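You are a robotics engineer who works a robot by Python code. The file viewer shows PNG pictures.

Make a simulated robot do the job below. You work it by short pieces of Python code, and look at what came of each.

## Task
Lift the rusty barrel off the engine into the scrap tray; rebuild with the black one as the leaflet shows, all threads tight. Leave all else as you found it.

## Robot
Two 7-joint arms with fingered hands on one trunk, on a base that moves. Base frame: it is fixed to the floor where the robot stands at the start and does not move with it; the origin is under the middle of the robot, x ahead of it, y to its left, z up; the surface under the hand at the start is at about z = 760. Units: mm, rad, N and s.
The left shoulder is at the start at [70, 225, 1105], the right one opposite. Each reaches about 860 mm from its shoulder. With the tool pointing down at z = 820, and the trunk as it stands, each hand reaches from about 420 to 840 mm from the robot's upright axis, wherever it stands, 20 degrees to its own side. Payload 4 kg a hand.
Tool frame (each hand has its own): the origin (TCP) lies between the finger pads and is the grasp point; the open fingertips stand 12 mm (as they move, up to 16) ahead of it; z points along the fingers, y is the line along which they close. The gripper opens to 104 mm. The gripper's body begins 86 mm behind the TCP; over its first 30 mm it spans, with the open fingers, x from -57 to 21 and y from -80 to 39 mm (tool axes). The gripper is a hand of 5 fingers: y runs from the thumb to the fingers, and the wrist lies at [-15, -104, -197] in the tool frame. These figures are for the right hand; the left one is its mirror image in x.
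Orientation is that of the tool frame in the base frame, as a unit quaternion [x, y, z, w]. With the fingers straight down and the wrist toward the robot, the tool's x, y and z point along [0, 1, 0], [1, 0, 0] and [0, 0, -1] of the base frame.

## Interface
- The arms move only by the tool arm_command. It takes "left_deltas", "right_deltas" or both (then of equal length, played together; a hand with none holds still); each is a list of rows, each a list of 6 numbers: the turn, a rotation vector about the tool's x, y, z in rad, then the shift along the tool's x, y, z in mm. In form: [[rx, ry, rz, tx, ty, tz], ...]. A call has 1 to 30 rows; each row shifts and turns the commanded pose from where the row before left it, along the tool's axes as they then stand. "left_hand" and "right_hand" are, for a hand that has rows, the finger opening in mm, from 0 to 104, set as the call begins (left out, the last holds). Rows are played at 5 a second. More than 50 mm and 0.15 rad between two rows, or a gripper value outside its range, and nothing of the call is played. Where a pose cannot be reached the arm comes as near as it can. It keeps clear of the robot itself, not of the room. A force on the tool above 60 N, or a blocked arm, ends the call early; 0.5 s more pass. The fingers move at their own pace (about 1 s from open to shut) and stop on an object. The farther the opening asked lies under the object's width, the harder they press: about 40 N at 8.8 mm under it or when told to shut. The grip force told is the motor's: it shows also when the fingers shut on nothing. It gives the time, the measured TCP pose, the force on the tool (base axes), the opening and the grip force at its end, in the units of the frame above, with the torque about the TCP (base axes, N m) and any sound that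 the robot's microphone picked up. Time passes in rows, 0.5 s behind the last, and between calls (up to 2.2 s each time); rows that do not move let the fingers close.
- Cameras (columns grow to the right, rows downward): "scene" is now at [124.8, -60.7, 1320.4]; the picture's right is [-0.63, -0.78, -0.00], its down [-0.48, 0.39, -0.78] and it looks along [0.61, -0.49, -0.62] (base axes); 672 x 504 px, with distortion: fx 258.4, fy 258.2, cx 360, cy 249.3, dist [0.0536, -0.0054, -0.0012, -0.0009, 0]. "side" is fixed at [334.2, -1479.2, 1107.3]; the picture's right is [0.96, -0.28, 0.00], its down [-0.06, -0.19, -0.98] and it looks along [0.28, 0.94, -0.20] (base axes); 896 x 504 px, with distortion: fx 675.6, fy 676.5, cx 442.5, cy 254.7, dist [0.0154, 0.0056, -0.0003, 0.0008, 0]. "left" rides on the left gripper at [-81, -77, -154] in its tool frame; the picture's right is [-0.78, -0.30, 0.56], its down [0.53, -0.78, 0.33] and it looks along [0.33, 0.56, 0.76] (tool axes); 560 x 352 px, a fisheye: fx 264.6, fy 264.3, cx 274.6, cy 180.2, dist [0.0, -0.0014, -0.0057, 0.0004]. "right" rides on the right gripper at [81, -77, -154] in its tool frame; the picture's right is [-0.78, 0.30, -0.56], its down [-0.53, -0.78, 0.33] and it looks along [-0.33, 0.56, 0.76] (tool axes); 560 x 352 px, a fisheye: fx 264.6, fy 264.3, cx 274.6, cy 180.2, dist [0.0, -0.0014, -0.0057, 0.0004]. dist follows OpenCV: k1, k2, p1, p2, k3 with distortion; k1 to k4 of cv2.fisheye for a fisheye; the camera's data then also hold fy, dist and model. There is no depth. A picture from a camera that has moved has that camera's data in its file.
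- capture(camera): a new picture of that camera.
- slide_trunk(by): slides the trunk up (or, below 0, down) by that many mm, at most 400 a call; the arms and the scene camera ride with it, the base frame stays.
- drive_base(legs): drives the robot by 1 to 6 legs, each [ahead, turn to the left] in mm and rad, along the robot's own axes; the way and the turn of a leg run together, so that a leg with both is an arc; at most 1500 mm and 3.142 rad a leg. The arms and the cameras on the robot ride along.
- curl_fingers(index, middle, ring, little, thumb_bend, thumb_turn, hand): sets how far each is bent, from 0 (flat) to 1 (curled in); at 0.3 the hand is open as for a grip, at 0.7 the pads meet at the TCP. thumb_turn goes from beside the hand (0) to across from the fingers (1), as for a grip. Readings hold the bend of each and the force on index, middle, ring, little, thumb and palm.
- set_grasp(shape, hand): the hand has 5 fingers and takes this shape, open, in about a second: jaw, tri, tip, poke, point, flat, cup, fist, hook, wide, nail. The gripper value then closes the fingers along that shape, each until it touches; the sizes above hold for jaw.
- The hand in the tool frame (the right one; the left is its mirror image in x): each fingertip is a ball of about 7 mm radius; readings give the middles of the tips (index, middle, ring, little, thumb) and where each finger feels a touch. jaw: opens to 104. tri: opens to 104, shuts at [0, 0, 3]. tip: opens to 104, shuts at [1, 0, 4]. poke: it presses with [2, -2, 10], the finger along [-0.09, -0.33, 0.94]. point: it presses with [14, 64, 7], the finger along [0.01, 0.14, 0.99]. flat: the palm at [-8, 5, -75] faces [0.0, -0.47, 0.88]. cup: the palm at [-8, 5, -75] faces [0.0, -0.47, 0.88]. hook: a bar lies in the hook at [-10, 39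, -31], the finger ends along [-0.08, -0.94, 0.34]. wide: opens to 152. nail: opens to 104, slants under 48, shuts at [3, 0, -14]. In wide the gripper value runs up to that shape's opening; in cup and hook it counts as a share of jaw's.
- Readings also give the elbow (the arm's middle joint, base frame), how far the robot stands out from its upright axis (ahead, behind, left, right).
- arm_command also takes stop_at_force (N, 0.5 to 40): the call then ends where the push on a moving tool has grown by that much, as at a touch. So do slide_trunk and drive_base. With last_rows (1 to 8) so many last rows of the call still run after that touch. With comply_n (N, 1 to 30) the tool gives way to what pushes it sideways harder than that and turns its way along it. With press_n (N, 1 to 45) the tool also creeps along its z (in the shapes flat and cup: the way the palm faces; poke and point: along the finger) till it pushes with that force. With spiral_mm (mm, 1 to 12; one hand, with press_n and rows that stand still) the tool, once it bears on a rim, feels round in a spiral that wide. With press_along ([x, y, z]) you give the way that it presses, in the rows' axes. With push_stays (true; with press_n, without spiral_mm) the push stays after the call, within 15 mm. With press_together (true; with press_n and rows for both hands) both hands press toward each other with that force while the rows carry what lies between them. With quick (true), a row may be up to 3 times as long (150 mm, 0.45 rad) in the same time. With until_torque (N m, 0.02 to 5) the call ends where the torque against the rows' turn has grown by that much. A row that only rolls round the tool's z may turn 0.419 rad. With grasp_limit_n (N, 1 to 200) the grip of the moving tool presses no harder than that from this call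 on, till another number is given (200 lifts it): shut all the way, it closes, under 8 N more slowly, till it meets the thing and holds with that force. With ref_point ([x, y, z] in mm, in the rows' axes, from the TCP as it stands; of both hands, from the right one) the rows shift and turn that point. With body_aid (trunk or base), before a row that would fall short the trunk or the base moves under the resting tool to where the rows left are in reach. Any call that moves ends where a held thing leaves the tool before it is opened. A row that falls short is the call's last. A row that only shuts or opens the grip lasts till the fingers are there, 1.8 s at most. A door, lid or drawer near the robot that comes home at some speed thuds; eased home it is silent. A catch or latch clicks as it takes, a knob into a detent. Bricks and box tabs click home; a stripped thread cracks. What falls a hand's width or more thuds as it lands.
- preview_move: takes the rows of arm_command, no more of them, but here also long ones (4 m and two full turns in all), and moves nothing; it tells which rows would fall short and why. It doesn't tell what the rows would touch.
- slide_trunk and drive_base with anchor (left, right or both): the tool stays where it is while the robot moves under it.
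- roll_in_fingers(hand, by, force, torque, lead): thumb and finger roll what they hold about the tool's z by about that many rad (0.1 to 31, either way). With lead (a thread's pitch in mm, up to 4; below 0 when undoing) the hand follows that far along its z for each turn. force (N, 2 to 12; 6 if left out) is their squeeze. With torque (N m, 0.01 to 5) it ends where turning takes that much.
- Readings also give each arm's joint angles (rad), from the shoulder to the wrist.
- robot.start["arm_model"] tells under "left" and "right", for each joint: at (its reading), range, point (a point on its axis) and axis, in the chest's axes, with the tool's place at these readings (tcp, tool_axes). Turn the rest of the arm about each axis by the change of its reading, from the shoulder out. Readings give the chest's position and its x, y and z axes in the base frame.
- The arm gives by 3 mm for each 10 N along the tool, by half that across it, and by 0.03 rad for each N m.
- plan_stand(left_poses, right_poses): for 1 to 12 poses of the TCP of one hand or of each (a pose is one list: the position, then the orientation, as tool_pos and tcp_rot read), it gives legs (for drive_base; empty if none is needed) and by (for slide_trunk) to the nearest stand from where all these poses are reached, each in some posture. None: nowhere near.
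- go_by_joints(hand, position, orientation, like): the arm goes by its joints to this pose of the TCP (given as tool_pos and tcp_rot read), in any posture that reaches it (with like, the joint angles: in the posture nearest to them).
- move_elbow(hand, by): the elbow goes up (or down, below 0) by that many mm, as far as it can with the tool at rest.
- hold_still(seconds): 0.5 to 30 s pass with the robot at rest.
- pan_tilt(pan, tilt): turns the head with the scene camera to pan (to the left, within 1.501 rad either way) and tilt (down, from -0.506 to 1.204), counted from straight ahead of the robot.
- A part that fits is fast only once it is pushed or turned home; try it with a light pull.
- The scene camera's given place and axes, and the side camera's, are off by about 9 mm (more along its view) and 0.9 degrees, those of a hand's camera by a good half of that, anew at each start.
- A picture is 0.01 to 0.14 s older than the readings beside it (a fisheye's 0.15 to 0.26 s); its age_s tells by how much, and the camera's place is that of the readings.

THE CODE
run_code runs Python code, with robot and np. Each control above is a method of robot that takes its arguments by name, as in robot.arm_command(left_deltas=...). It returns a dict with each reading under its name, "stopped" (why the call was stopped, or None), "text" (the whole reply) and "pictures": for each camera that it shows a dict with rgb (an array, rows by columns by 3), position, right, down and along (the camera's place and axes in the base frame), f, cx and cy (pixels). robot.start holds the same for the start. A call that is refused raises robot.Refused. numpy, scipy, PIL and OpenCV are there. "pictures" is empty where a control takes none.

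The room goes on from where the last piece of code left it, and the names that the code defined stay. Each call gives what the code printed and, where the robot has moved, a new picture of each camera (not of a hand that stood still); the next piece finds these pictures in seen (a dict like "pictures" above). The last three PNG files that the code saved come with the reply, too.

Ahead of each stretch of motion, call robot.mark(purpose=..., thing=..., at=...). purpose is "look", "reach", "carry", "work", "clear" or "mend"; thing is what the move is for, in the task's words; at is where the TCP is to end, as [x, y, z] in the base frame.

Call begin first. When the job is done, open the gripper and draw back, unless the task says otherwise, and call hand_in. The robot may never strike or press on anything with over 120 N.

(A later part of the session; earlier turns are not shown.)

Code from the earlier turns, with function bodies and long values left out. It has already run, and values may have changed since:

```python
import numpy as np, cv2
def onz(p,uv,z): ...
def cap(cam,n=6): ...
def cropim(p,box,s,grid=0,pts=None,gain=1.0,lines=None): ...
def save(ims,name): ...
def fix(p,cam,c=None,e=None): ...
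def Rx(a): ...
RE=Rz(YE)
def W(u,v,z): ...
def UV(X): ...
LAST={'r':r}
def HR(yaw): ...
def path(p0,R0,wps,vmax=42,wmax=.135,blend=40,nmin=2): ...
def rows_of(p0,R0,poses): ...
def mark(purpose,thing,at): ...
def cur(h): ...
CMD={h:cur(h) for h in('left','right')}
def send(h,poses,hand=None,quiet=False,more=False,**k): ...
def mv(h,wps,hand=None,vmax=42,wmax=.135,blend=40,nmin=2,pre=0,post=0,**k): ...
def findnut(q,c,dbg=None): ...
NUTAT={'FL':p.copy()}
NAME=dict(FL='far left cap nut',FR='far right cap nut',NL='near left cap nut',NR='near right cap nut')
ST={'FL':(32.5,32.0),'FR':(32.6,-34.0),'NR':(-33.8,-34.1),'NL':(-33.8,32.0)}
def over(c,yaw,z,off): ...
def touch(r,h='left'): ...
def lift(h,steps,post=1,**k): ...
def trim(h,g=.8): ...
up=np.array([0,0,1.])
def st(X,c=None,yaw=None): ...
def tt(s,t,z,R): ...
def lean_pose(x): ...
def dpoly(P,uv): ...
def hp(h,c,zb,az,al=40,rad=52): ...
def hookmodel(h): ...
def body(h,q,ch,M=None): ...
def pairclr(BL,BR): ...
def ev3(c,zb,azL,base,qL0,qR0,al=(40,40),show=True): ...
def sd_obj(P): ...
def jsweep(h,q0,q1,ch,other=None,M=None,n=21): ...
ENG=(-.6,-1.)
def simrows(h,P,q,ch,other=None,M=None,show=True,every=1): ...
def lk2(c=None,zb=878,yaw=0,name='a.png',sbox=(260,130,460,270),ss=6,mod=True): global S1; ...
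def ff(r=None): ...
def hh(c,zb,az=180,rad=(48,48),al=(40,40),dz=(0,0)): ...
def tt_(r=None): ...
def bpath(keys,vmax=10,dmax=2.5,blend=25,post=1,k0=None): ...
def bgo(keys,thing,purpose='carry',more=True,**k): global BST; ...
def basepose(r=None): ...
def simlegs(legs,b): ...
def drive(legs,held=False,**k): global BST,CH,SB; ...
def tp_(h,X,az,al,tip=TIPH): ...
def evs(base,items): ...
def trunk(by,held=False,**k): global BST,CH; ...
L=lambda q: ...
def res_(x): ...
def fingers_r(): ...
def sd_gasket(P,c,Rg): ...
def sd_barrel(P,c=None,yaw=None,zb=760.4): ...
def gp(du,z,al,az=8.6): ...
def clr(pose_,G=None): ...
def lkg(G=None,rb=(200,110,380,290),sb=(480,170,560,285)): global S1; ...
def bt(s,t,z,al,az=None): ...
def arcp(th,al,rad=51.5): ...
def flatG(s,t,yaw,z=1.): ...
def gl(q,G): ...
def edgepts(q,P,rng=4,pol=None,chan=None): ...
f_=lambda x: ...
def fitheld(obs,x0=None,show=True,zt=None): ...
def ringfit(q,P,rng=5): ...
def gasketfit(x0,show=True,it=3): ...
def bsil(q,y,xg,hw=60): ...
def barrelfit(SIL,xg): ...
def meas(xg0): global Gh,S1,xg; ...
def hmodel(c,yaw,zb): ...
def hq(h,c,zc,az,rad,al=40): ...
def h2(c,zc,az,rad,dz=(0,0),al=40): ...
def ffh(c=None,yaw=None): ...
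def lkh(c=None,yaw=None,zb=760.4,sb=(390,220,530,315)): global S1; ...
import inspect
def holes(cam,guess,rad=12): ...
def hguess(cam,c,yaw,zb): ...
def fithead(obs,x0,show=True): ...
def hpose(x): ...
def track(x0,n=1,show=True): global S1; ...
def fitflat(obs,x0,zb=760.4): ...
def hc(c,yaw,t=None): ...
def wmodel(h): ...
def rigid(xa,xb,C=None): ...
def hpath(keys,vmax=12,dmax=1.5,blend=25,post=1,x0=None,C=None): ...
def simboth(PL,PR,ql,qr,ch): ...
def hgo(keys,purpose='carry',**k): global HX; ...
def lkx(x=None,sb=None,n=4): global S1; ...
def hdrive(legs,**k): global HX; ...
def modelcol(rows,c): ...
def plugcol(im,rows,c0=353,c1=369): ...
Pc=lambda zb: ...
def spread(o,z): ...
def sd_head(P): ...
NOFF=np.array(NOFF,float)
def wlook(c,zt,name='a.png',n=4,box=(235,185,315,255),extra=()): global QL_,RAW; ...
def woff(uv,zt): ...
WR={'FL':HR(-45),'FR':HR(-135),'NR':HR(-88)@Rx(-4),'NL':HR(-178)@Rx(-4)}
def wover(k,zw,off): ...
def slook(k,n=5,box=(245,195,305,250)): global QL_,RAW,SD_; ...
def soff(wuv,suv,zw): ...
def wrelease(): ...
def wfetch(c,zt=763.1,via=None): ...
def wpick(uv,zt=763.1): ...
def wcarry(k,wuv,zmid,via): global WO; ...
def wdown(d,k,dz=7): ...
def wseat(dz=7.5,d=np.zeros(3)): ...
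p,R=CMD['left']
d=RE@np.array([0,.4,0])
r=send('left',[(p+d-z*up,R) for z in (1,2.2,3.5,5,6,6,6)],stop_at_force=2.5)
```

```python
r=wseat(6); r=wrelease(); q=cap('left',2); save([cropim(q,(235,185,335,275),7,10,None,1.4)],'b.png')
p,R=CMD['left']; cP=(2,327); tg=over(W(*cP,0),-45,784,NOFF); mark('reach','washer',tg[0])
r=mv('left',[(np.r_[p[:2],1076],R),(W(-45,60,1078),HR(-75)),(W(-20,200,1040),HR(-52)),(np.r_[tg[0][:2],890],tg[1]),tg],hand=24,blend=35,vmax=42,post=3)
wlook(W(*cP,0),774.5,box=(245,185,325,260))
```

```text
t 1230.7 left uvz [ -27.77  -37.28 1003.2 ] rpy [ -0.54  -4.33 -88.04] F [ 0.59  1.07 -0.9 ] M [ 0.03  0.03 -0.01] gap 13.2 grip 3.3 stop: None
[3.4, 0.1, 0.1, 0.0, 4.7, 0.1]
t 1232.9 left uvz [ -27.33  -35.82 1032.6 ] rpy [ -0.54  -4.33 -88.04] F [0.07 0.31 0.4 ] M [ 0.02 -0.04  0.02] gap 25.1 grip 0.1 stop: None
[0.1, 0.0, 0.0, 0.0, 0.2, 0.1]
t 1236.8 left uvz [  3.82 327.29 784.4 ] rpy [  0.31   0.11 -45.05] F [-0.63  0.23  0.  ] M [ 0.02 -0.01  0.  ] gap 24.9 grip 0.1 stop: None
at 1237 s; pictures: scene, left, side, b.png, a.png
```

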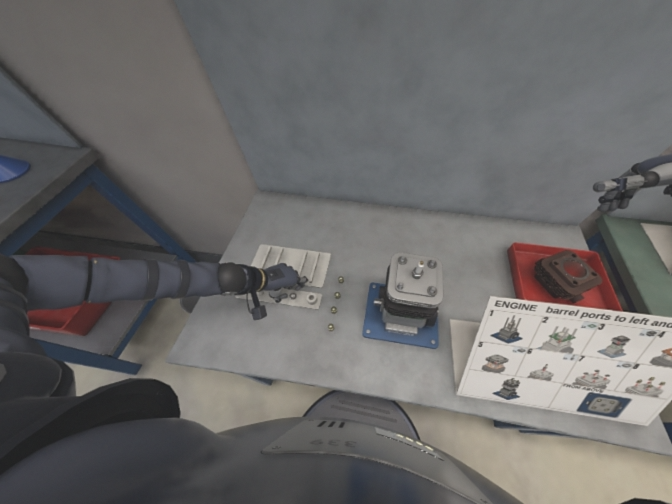

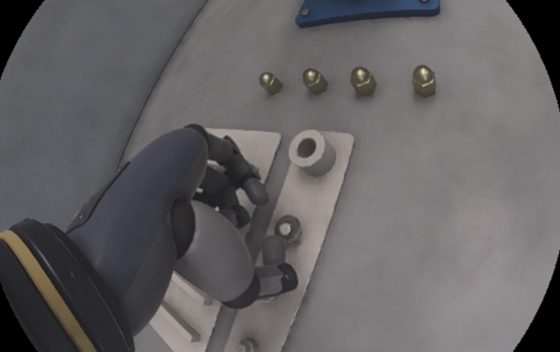

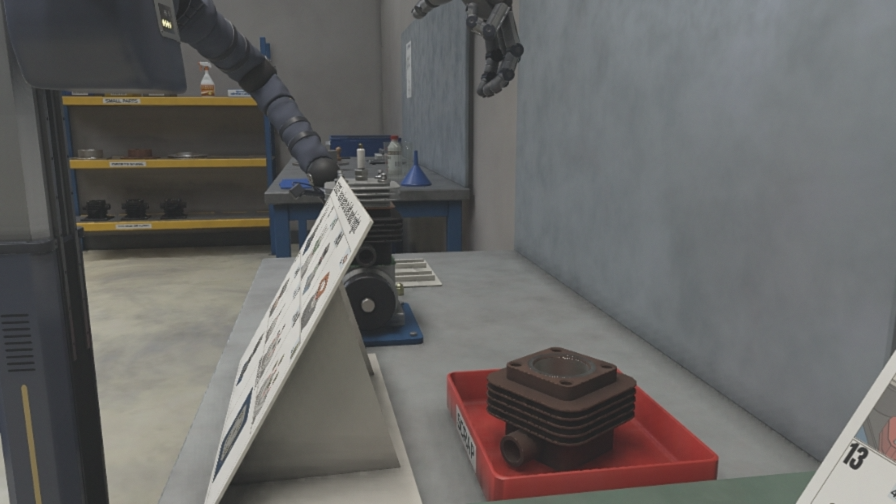

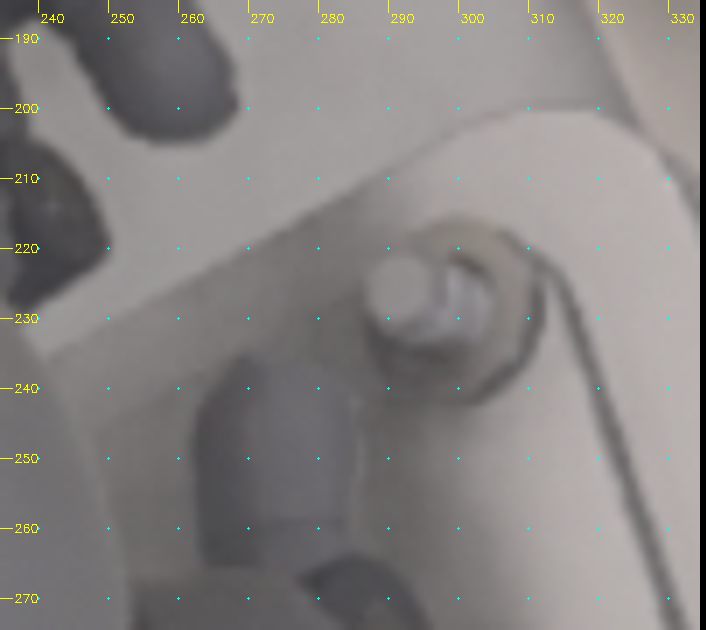

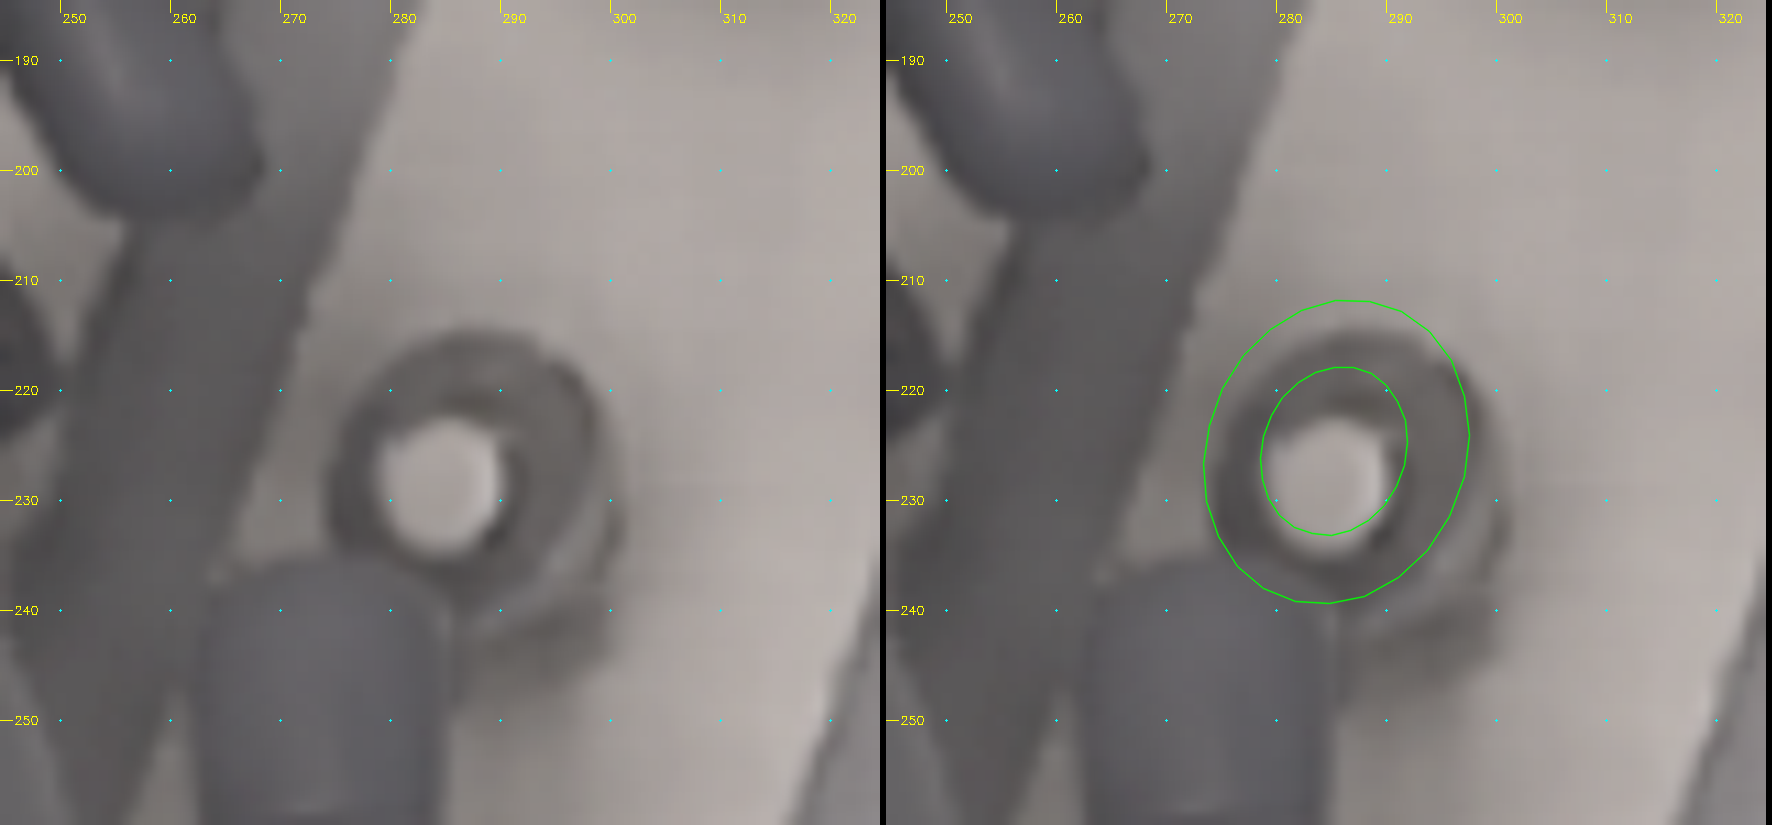

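```python
X=woff((286,228),774.5); d=X[:2]-NOFF[:2]; trim('left',1.); p,R=CMD['left']; print(d)
p1=p+R@np.r_[d,0]; p1[2]=763.3; mark('reach','washer',p1)
r=send('left',[(np.r_[(p+R@np.r_[d*.7,0])[:2],779],R)]+[(np.r_[p1[:2],z],R) for z in (773,768,765,763.6,763.3,763.3,763.3)],stop_at_force=2)
print(r['left_finger forces']); wlook(W(*UV(onz(QL_,(286,228),774.5))),774.5)
```

```text
tool [-2.2 -2.1 10. ] world [  0.6 328.5 774.5]
[ 0.52 -1.75]
t 1238.6 left uvz [  2.78 329.39 764.8 ] rpy [  0.31   0.11 -45.05] F [-0.78 -0.19 -0.4 ] M [-0.01  0.01  0.  ] gap 24.9 grip 0.0 stop: None
[0.0, 0.1, 0.1, 0.0, 0.0, 0.0]
at 1239 s; pictures: scene, left, side, a.png
```

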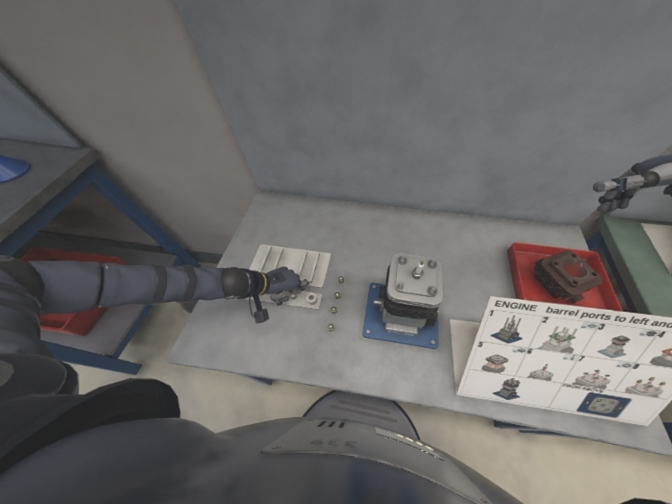

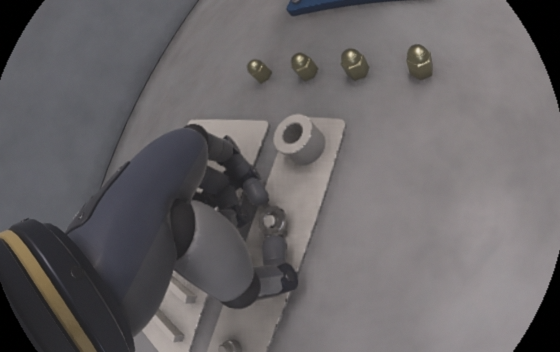

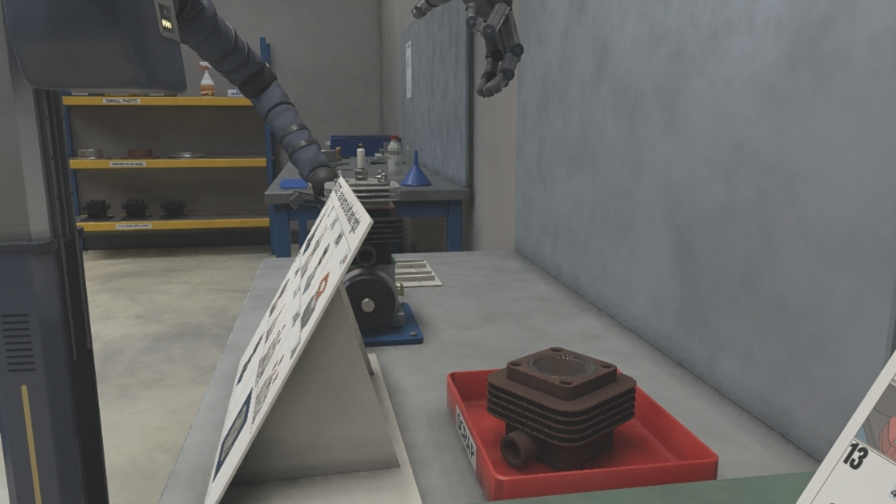

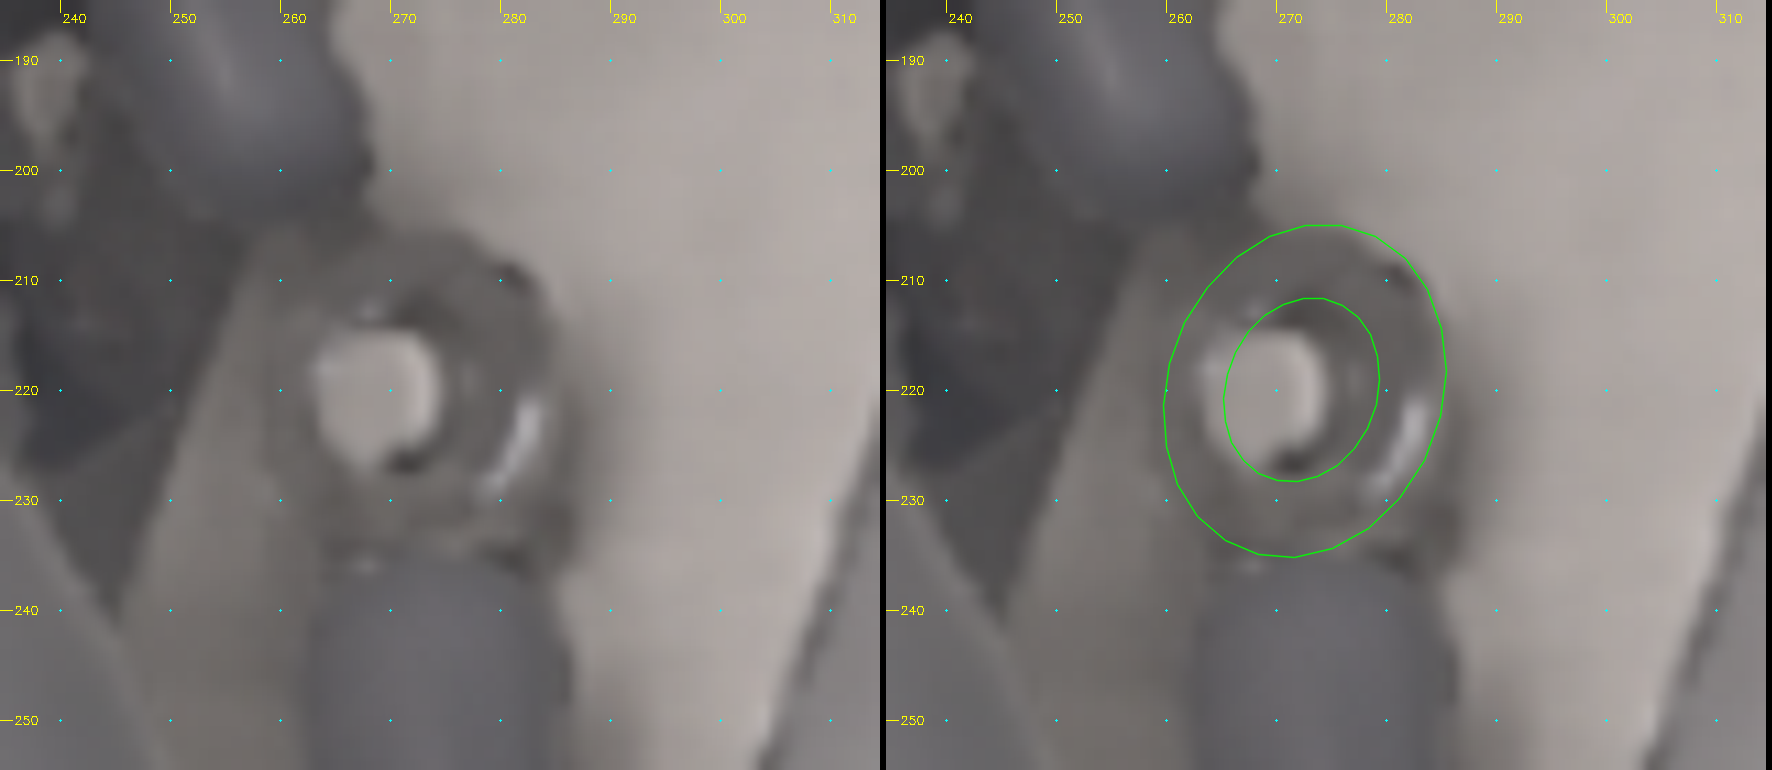

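```python
p,R=CMD['left']; mark('reach','washer',p-1.3*up)
r=send('left',[(p-1.3*up,R)]*4,12,grasp_limit_n=4); print(r['left_finger forces'],touch(r))
if min(r['left_finger forces'][0],r['left_finger forces'][4])>1.5:
    mark('carry','washer',p+30*up); r=lift('left',[2,3,4,6,8,8],post=1,stop_at_force=4); print(r['left_finger forces'],touch(r))
p,R=cur('left'); wlook(p+R@np.array([-2.6,-1.2,0]),p[2]+8.8)
```

```text
t 1239.9 left uvz [  3.31 330.05 763.2 ] rpy [  0.31   0.11 -45.05] F [0.11 0.82 1.4 ] M [-0.06  0.   -0.04] gap 15.2 grip 4.0 stop: None
[3.7, 0.0, 0.0, 0.0, 4.4, 0.0] ['left_touch: [[-2.8, 10.0, -11.1], -, -, -, [-2.9, -10.8, -13.0]]']
t 1241.8 left uvz [  4.43 329.97 794.6 ] rpy [  0.25   0.26 -45.05] F [ 0.09  0.11 -0.2 ] M [-0.02  0.01  0.01] gap 13.5 grip 3.8 stop: None
[4.5, 0.0, 0.1, 0.0, 4.5, 0.0] ['left_touch: [[-2.5, 9.8, -6.5], -, -, -, [-3.0, -10.5, -12.1]]']
at 1242 s; pictures: scene, left, side, a.png
```

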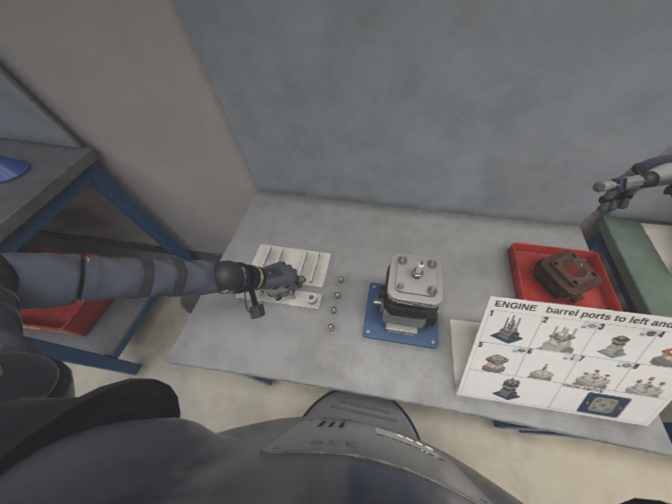

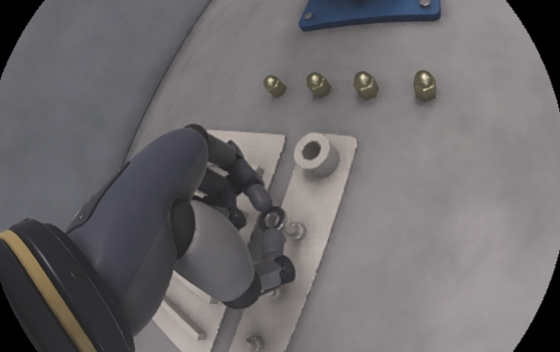

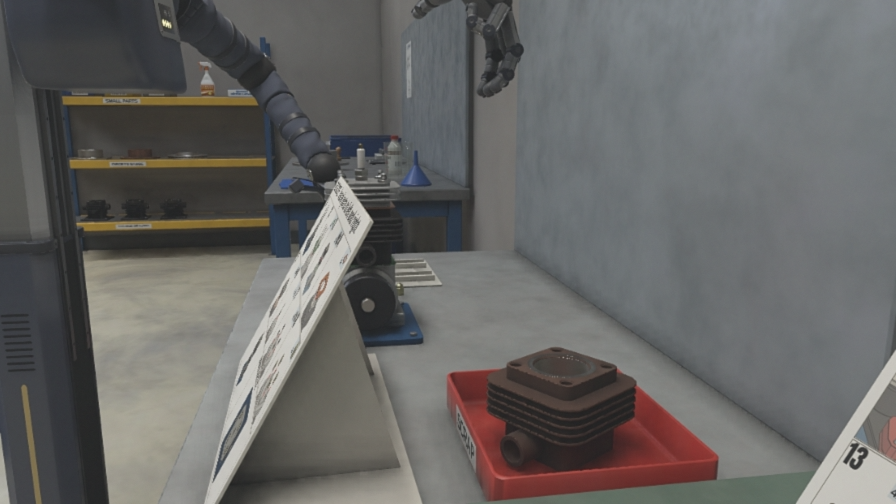

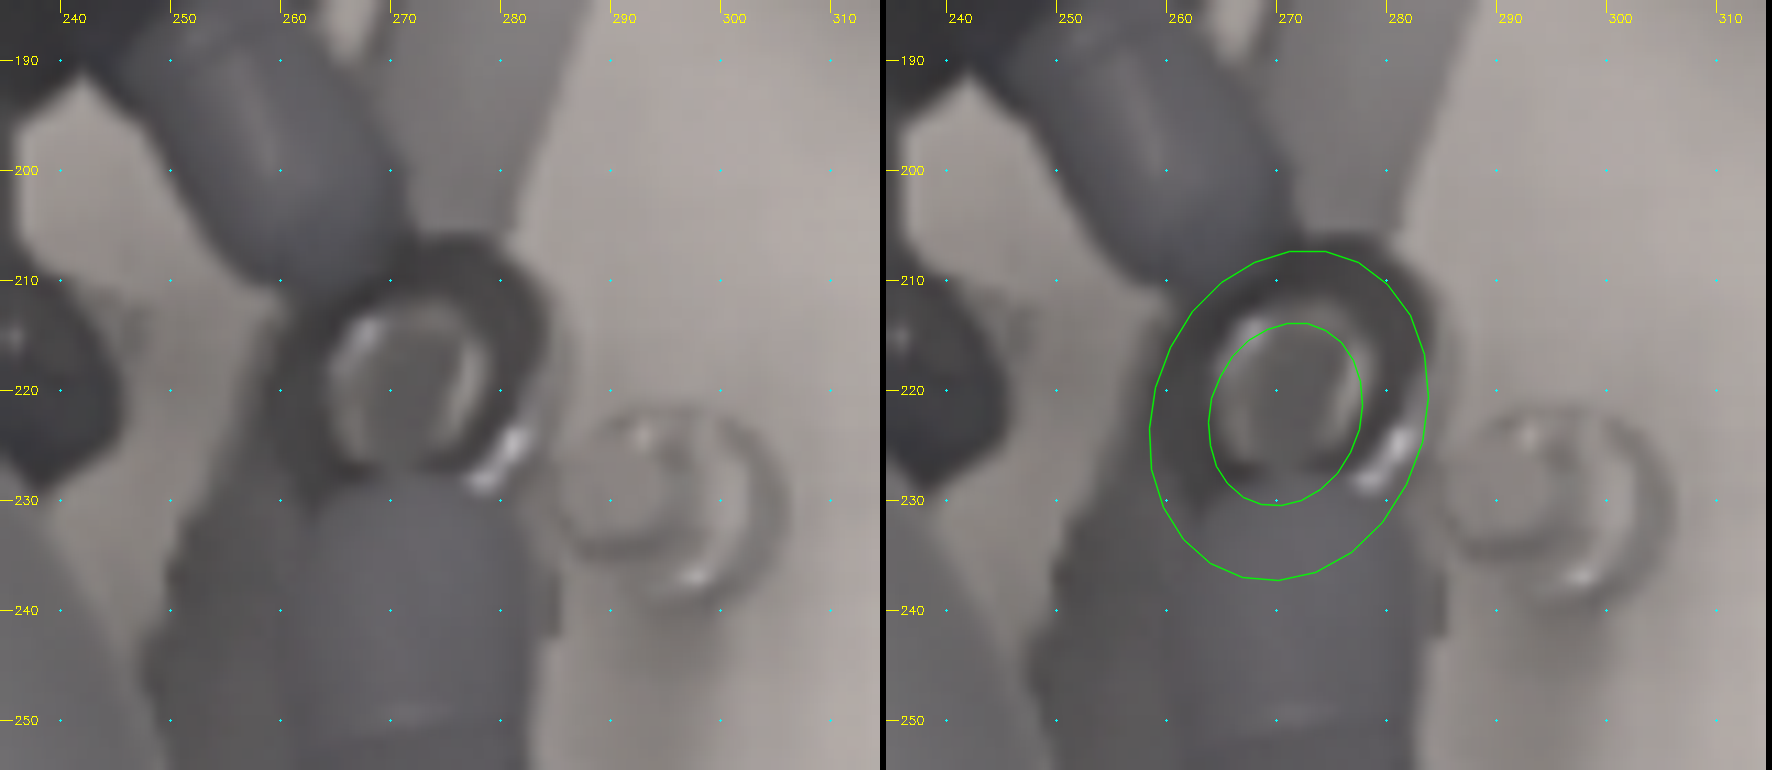

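```python
r=LAST['r']; print(r['left_fingertips'])
Mn=np.array([[-3,14,-13.5,7],[-3,33,-22,8],[-4,48,-45,9],[-7,32,-75,12],[10,30,-36,10],[9,4,-38,8],[8.5,-6,-55,7],[28,28,-40,10],[26,2,-42,8],[25,-6,-62,7],[42,22,-48,9],[38,0,-50,8],[36,-7,-68,7],[45,25,-78,13],[-3,-16,-15,7.5],[-3,-35,-28,10],[-5,-38,-55,13],[-10,-29,-85,17],[15,-20,-110,35],[15,-60,-150,36]],float)
def sd_plug(P):
    rr=np.linalg.norm(P[:,:2]-W(*ENG,0)[:2],axis=1); f=lambda r0,zt:np.hypot(np.maximum(rr-r0,0),np.maximum(P[:,2]-zt,0))
    return np.minimum(np.minimum(f(12.1,1025),f(6.5,1057)),f(3.5,1065))
for yaw in (-165,-178,-190,-200):
    out=[]
    for rx in (-4,-8,-12,-15):
        R=HR(yaw)@Rx(rx); out.append([int((sd_plug(W(*ST['NL'],zw)-R@np.array([-3,-.5,-9])+Mn[:,:3]@R.T)-Mn[:,3]).min()) for zw in (1019,1009)])
    print(yaw,out)
p,R=CMD['left']; Rn=HR(-185)@Rx(-10)
ps=path(p,R,[(np.r_[p[:2],900],R),(W(-20,190,1060),HR(-95)),(W(-36,80,1072),HR(-150)@Rx(-6)),(W(*ST['NL'],1056),Rn),(W(*ST['NL'],1022),Rn)],vmax=40,wmax=.14,blend=45); print(len(ps))
print(robot.preview_move(left_deltas=rows_of(p,R,ps))['text'][:300]); print([int((sd_plug(a+Mn[:,:3]@b.T)-Mn[:,3]).min()) for a,b in ps])
```

```text
[[-2.5, 13.7, -12.4], [8.9, -3.2, -55.1], [24.9, -6.2, -61.0], [36.0, -6.4, -67.1], [-2.7, -16.1, -14.8]]
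-165 [[6, 2], [4, -1], [1, -5], [0, -7]]
-178 [[14, 10], [10, 7], [7, 3], [4, 1]]
-190 [[8, 4], [6, 4], [5, 4], [5, 2]]
-200 [[3, -1], [1, -1], [0, -1], [-1, -1]]
23
every row is in reach
left fingertips at the last pose, as now bent (base frame): [[479.0, -351.0, 1036.0], [500.0, -368.0, 1075.0], [501.0, -384.0, 1081.0], [500.0, -396.0, 1086.0], [508.0, -357.0, 1033.0]]
[274, 274, 271, 256, 231, 206, 183, 164, 147, 135, 126, 113, 99, 86, 74, 65, 60, 54, 46, 40, 26, 16, 16]
at 1242 s; pictures: scene, side
```

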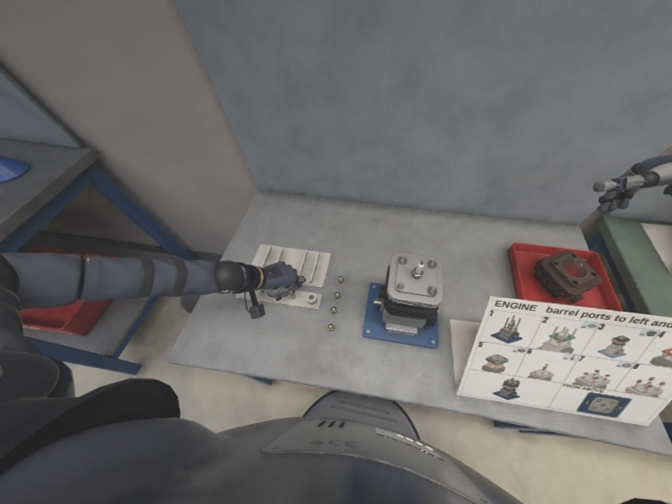

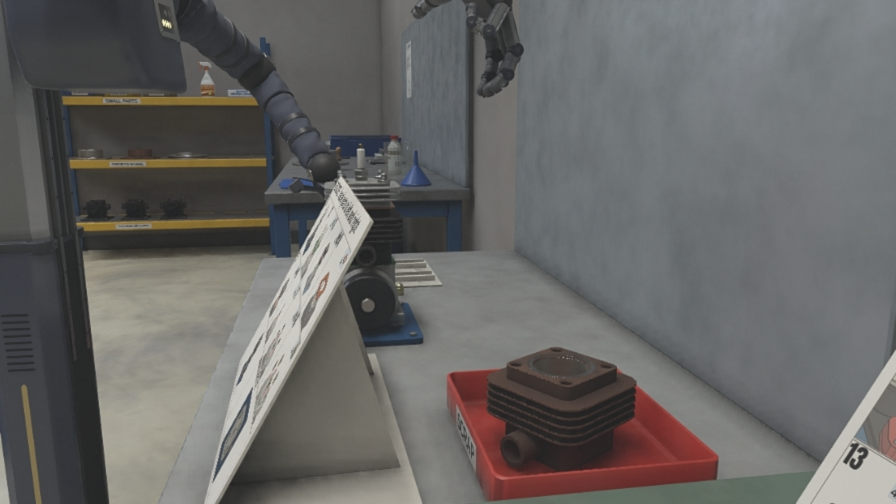

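```python
WR['NL']=HR(-181)@Rx(-8)
r=wcarry('NL',(271.5,219.3),-9.2,[(W(-20,190,1060),HR(-95)),(W(-36,80,1072),HR(-150)@Rx(-6))])
```

```text
[-4.1 -0.6 -9.2]
28
t 1247.4 left uvz [ -37.65   27.63 1014.7 ] rpy [ -1.17  -7.57 179.15] F [ 0.85 -0.41 -0.5 ] M [ 0.   -0.01  0.  ] gap 13.4 grip 3.9 stop: None
    ff [4.5, 0.1, 0.0, 0.1, 5.7, 0.0] tips [-2.5, 13.7, -12.4] [-2.5, -16.0, -13.8] q [1.403, 0.086, -1.744, 1.307, 2.19, -1.618, -1.936] elbow [ -10.57  293.61 1269.5 ] chest z 1325.6 ['f: [1.396, -1.571]']
['left_touch: [[-1.9, 9.0, -6.6], -, -, -, [-3.0, -11.4, -10.4]]']
at 1247 s; pictures: scene, left, side, a.png
```

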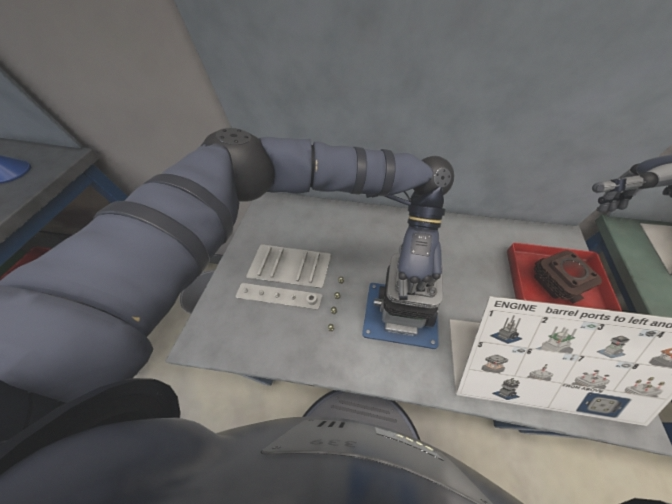

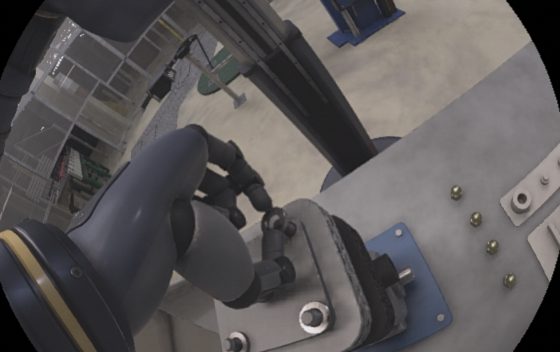

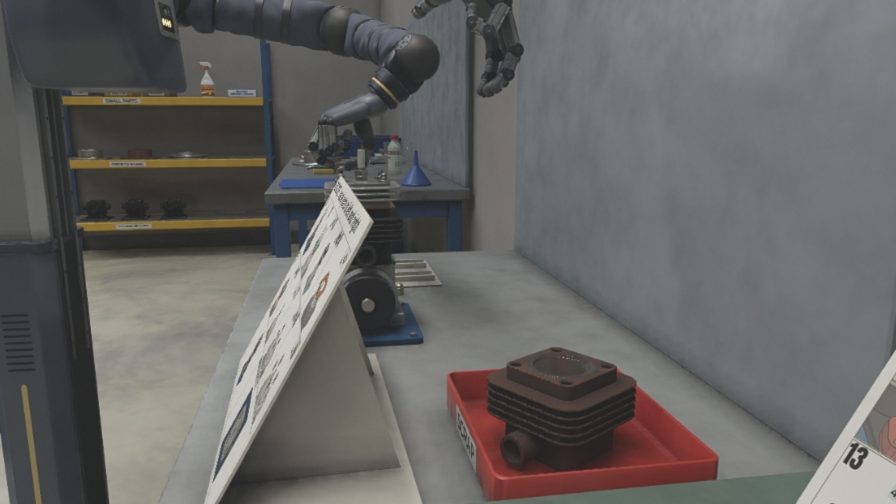

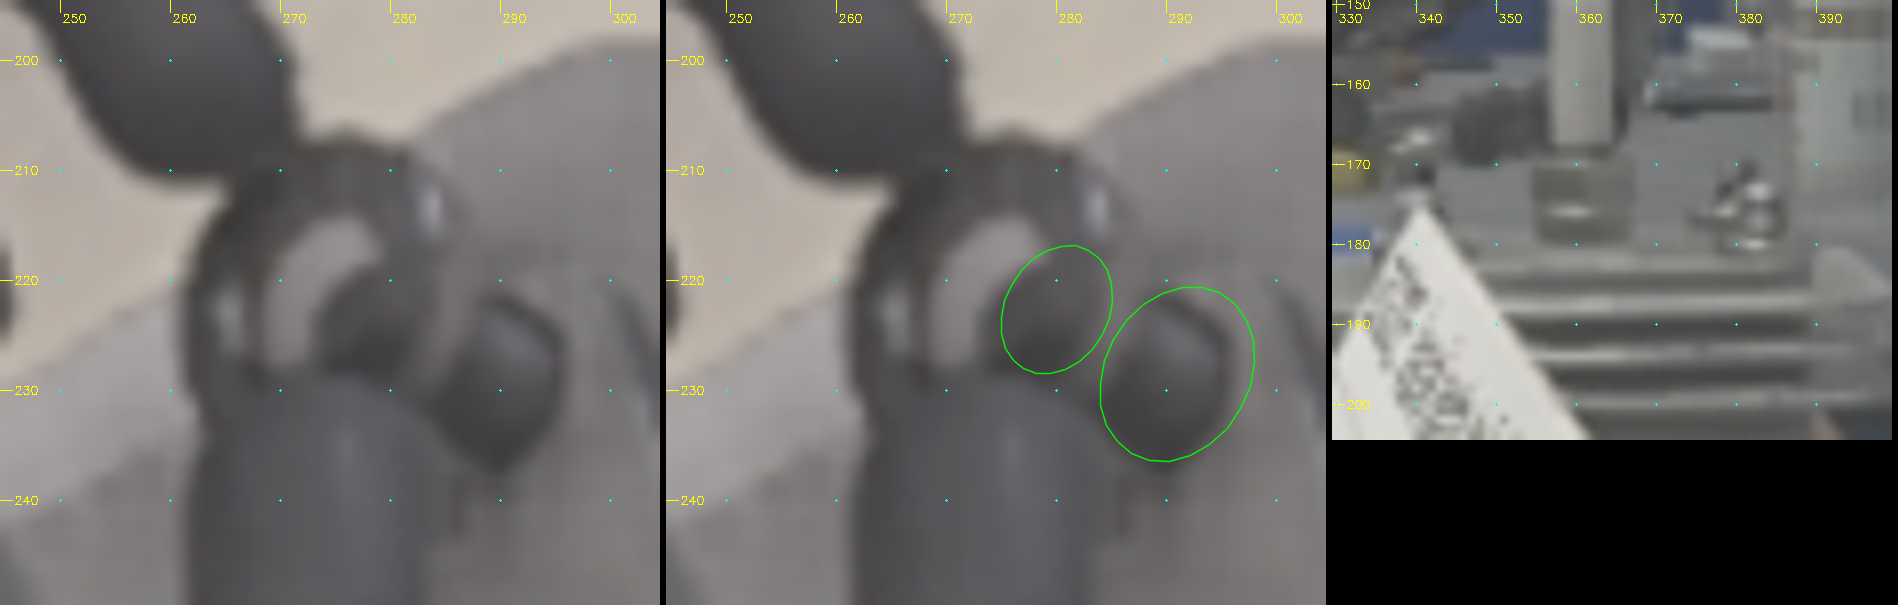

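```python
for zw in (1024,1026): d=soff((273.2,221),(278.3,224.2),zw)
d=soff((273.2,221),(278.3,224.2),1025.1); R=CMD['left'][1]; print('tool',np.round(R.T@d,2),'cmd',np.round(UV(CMD['left'][0]),1))
assert np.linalg.norm(d)<2.5
r=wdown(d,'NL',7.5)
```

```text
washer [ -34.8   29.8 1024. ] stud [ -33.4   30.4 1019.5] shift [1.35 0.64 0.  ] tcp [ -37.1   27.1 1015.7]
washer [ -33.4   30.9 1026. ] stud [ -33.4   30.4 1019.5] shift [-0.08 -0.45  0.  ] tcp [ -37.1   27.1 1015.7]
washer [ -34.    30.4 1025.1] stud [ -33.4   30.4 1019.5] shift [0.57 0.04 0.  ] tcp [ -37.1   27.1 1015.7]
tool [-0.05 -0.56 -0.08] cmd [ -35.7   27.9 1016. ]
t 1249.7 left uvz [ -35.94   25.81 1007.1 ] rpy [ -1.09  -7.5  179.22] F [0.4  0.04 0.4 ] M [ 0.01  0.01 -0.01] gap 13.7 grip 3.0 stop: stopped in row 9 (left hand): the force on the tool changed by as much as was asked; the commanded pose now li
[4.7, 0.1, 0.0, 0.0, 5.7, 0.0] ['left_touch: [[-2.4, 10.4, -7.5], -, -, -, [-3.2, -11.0, -9.4]]'] [0.38, 0.96, 0.21]
at 1250 s; pictures: scene, left, side, a.png
```

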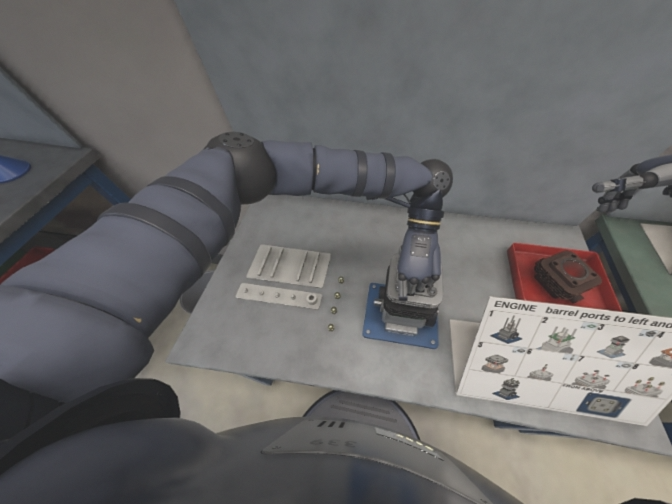

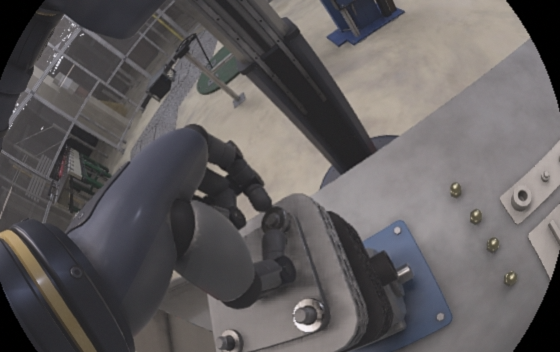

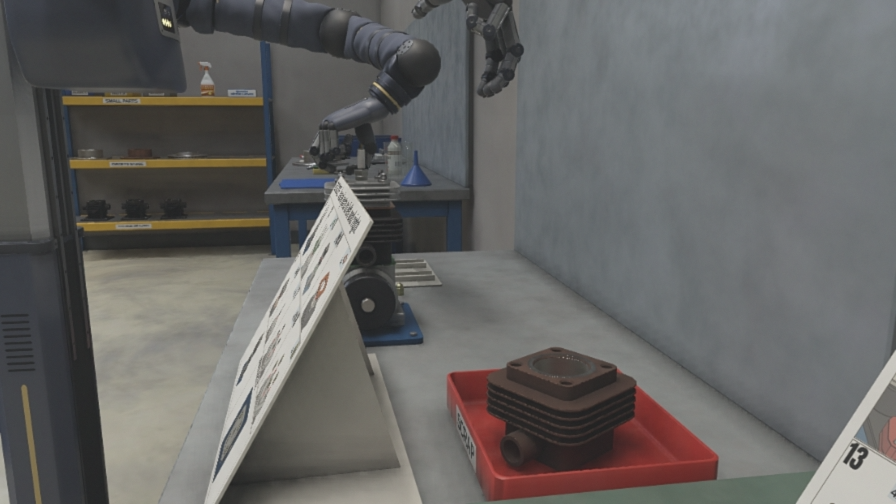

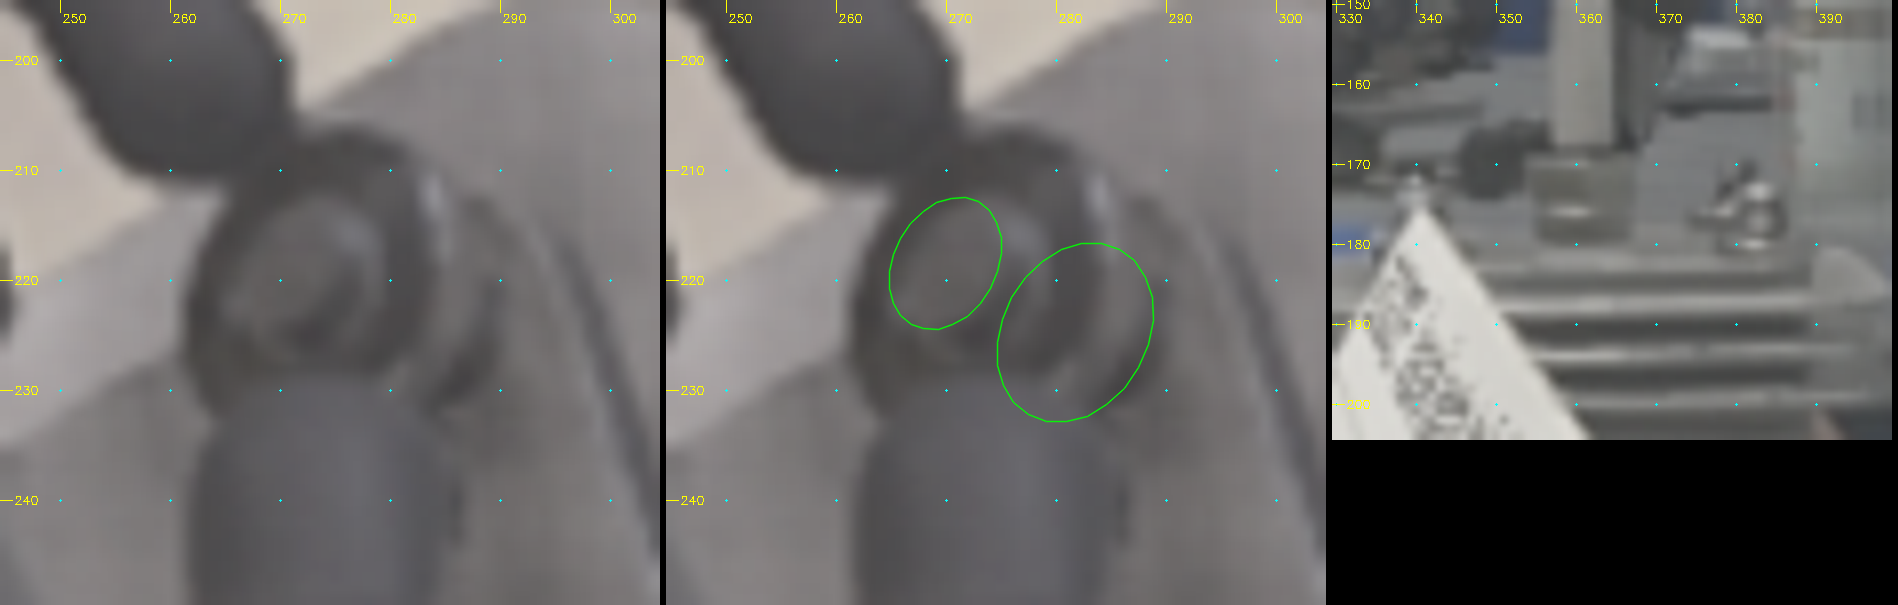

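```python
r=wseat(5.5,RE@np.array([0,.7,0])); r=wrelease(); q=cap('left',2); save([cropim(q,(235,185,335,275),7,10,None,1.4)],'b.png')
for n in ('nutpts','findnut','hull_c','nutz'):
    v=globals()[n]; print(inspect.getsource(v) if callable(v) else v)
print(NAME,[ (k,np.round(UV(v),1)) for k,v in NUTAT.items()])
```

```text
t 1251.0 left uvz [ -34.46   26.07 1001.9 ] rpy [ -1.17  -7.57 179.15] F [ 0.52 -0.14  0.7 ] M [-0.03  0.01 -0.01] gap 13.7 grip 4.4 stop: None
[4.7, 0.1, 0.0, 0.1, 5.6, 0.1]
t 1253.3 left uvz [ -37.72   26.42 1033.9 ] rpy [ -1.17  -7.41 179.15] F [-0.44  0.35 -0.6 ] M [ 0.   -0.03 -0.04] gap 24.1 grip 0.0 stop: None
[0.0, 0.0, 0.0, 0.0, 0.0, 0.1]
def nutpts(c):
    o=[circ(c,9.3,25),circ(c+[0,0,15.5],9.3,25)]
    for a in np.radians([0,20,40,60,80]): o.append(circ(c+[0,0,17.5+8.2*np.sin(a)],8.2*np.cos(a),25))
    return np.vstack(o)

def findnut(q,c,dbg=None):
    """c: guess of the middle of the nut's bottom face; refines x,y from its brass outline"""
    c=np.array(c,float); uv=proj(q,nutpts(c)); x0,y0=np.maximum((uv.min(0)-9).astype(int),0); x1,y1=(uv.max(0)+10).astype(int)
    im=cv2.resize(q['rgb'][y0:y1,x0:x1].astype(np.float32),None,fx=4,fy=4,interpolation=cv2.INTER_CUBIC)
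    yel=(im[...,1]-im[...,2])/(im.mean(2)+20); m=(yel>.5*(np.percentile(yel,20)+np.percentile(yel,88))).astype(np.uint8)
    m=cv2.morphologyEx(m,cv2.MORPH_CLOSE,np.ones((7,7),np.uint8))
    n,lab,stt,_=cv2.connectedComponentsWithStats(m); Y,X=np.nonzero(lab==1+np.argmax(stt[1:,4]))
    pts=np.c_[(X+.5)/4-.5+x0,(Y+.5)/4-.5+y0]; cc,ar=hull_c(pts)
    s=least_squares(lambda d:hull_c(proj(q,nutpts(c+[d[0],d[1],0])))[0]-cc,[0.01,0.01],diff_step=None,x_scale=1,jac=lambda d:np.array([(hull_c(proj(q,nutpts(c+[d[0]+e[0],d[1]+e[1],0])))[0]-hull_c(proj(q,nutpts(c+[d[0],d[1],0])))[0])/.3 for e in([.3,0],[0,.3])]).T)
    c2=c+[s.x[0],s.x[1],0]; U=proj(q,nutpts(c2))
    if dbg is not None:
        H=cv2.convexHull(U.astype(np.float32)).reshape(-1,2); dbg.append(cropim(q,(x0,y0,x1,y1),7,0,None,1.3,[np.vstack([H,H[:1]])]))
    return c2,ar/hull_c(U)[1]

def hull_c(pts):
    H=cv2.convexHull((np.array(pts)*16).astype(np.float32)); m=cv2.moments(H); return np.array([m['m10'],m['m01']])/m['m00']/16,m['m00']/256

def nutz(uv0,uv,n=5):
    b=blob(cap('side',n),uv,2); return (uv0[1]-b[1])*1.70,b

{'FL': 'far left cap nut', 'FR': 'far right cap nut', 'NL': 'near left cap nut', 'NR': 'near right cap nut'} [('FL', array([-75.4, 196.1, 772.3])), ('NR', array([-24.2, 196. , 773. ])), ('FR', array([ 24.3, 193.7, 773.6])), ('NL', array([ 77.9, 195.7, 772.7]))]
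at 1253 s; pictures: scene, left, side, b.png
```

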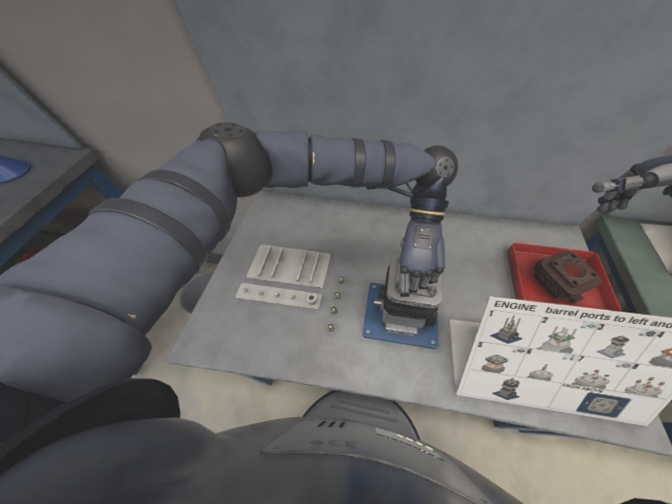

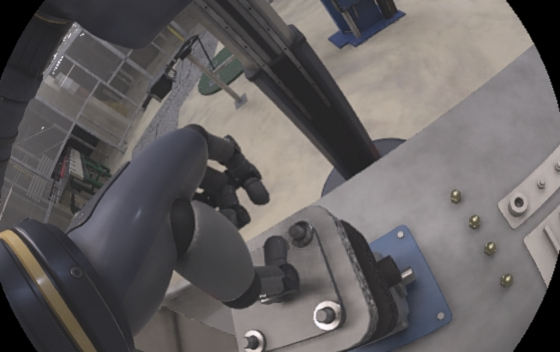

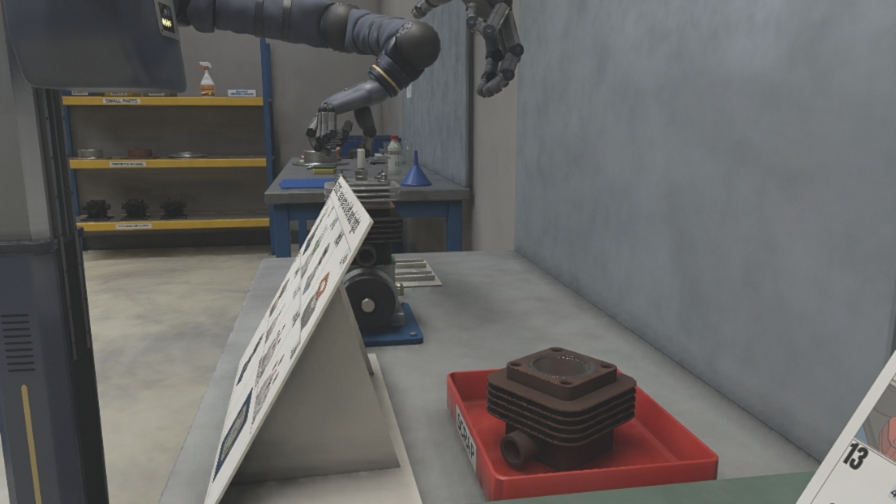

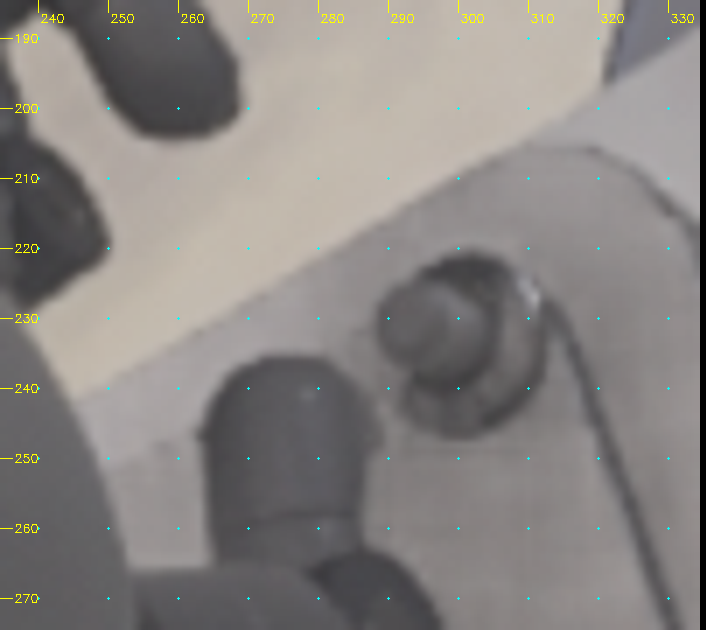

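```python
p,R=CMD['left']; k='NL'
mark('reach',NAME[k],NUTAT[k])
r=mv('left',[(np.r_[p[:2],1074],R),(W(-30,90,1075),HR(-145)),(W(60,190,960),HR(-75)),(np.r_[NUTAT[k][:2],880],HR(-60))],blend=30,vmax=42,wmax=.14)
r=robot.set_grasp(shape='tip',hand='left'); LAST['r']=r
def nhover(k,z=800):
    global QL_
    r=mv('left',[(np.r_[NUTAT[k][:2],z],HR(-60))],hand=30,vmax=25,post=2)
    return nsee(np.r_[NUTAT[k][:2],760.4])
def nsee(c,n=4):
    global QL_,RAW
    RAW=cap('left',n); QL_=fix(RAW,'left'); dbg=[]; c2,ar=findnut(QL_,c,dbg); print('nut',np.round(UV(c2),1),'area',round(ar,2),'tcp',np.round(UV(cur('left')[0]),1),'cmd',np.round(UV(CMD['left'][0]),1))
    save([cropim(QL_,(240,185,330,270),8,10,None,1.3)]+dbg,'a.png'); return c2
c2=nhover(k)
```

```text
t 1257.4 left uvz [ 76.23 195.34 882.6 ] rpy [  0.07  -0.14 -60.16] F [-0.86 -0.4   0.7 ] M [ 0.02 -0.02  0.  ] gap 24.1 grip 0.1 stop: None
t 1260.2 left uvz [ 79.63 195.52 803.3 ] rpy [  0.07  -0.14 -60.16] F [0.93 0.71 0.4 ] M [ 0.02 -0.03  0.05] gap 30.3 grip 0.1 stop: None
nut [ 79.5 194.6 760.4] area 0.86 tcp [ 79.1 195.7 803.8] cmd [ 77.9 195.7 800. ]
at 1260 s; pictures: scene, left, side, a.png
```

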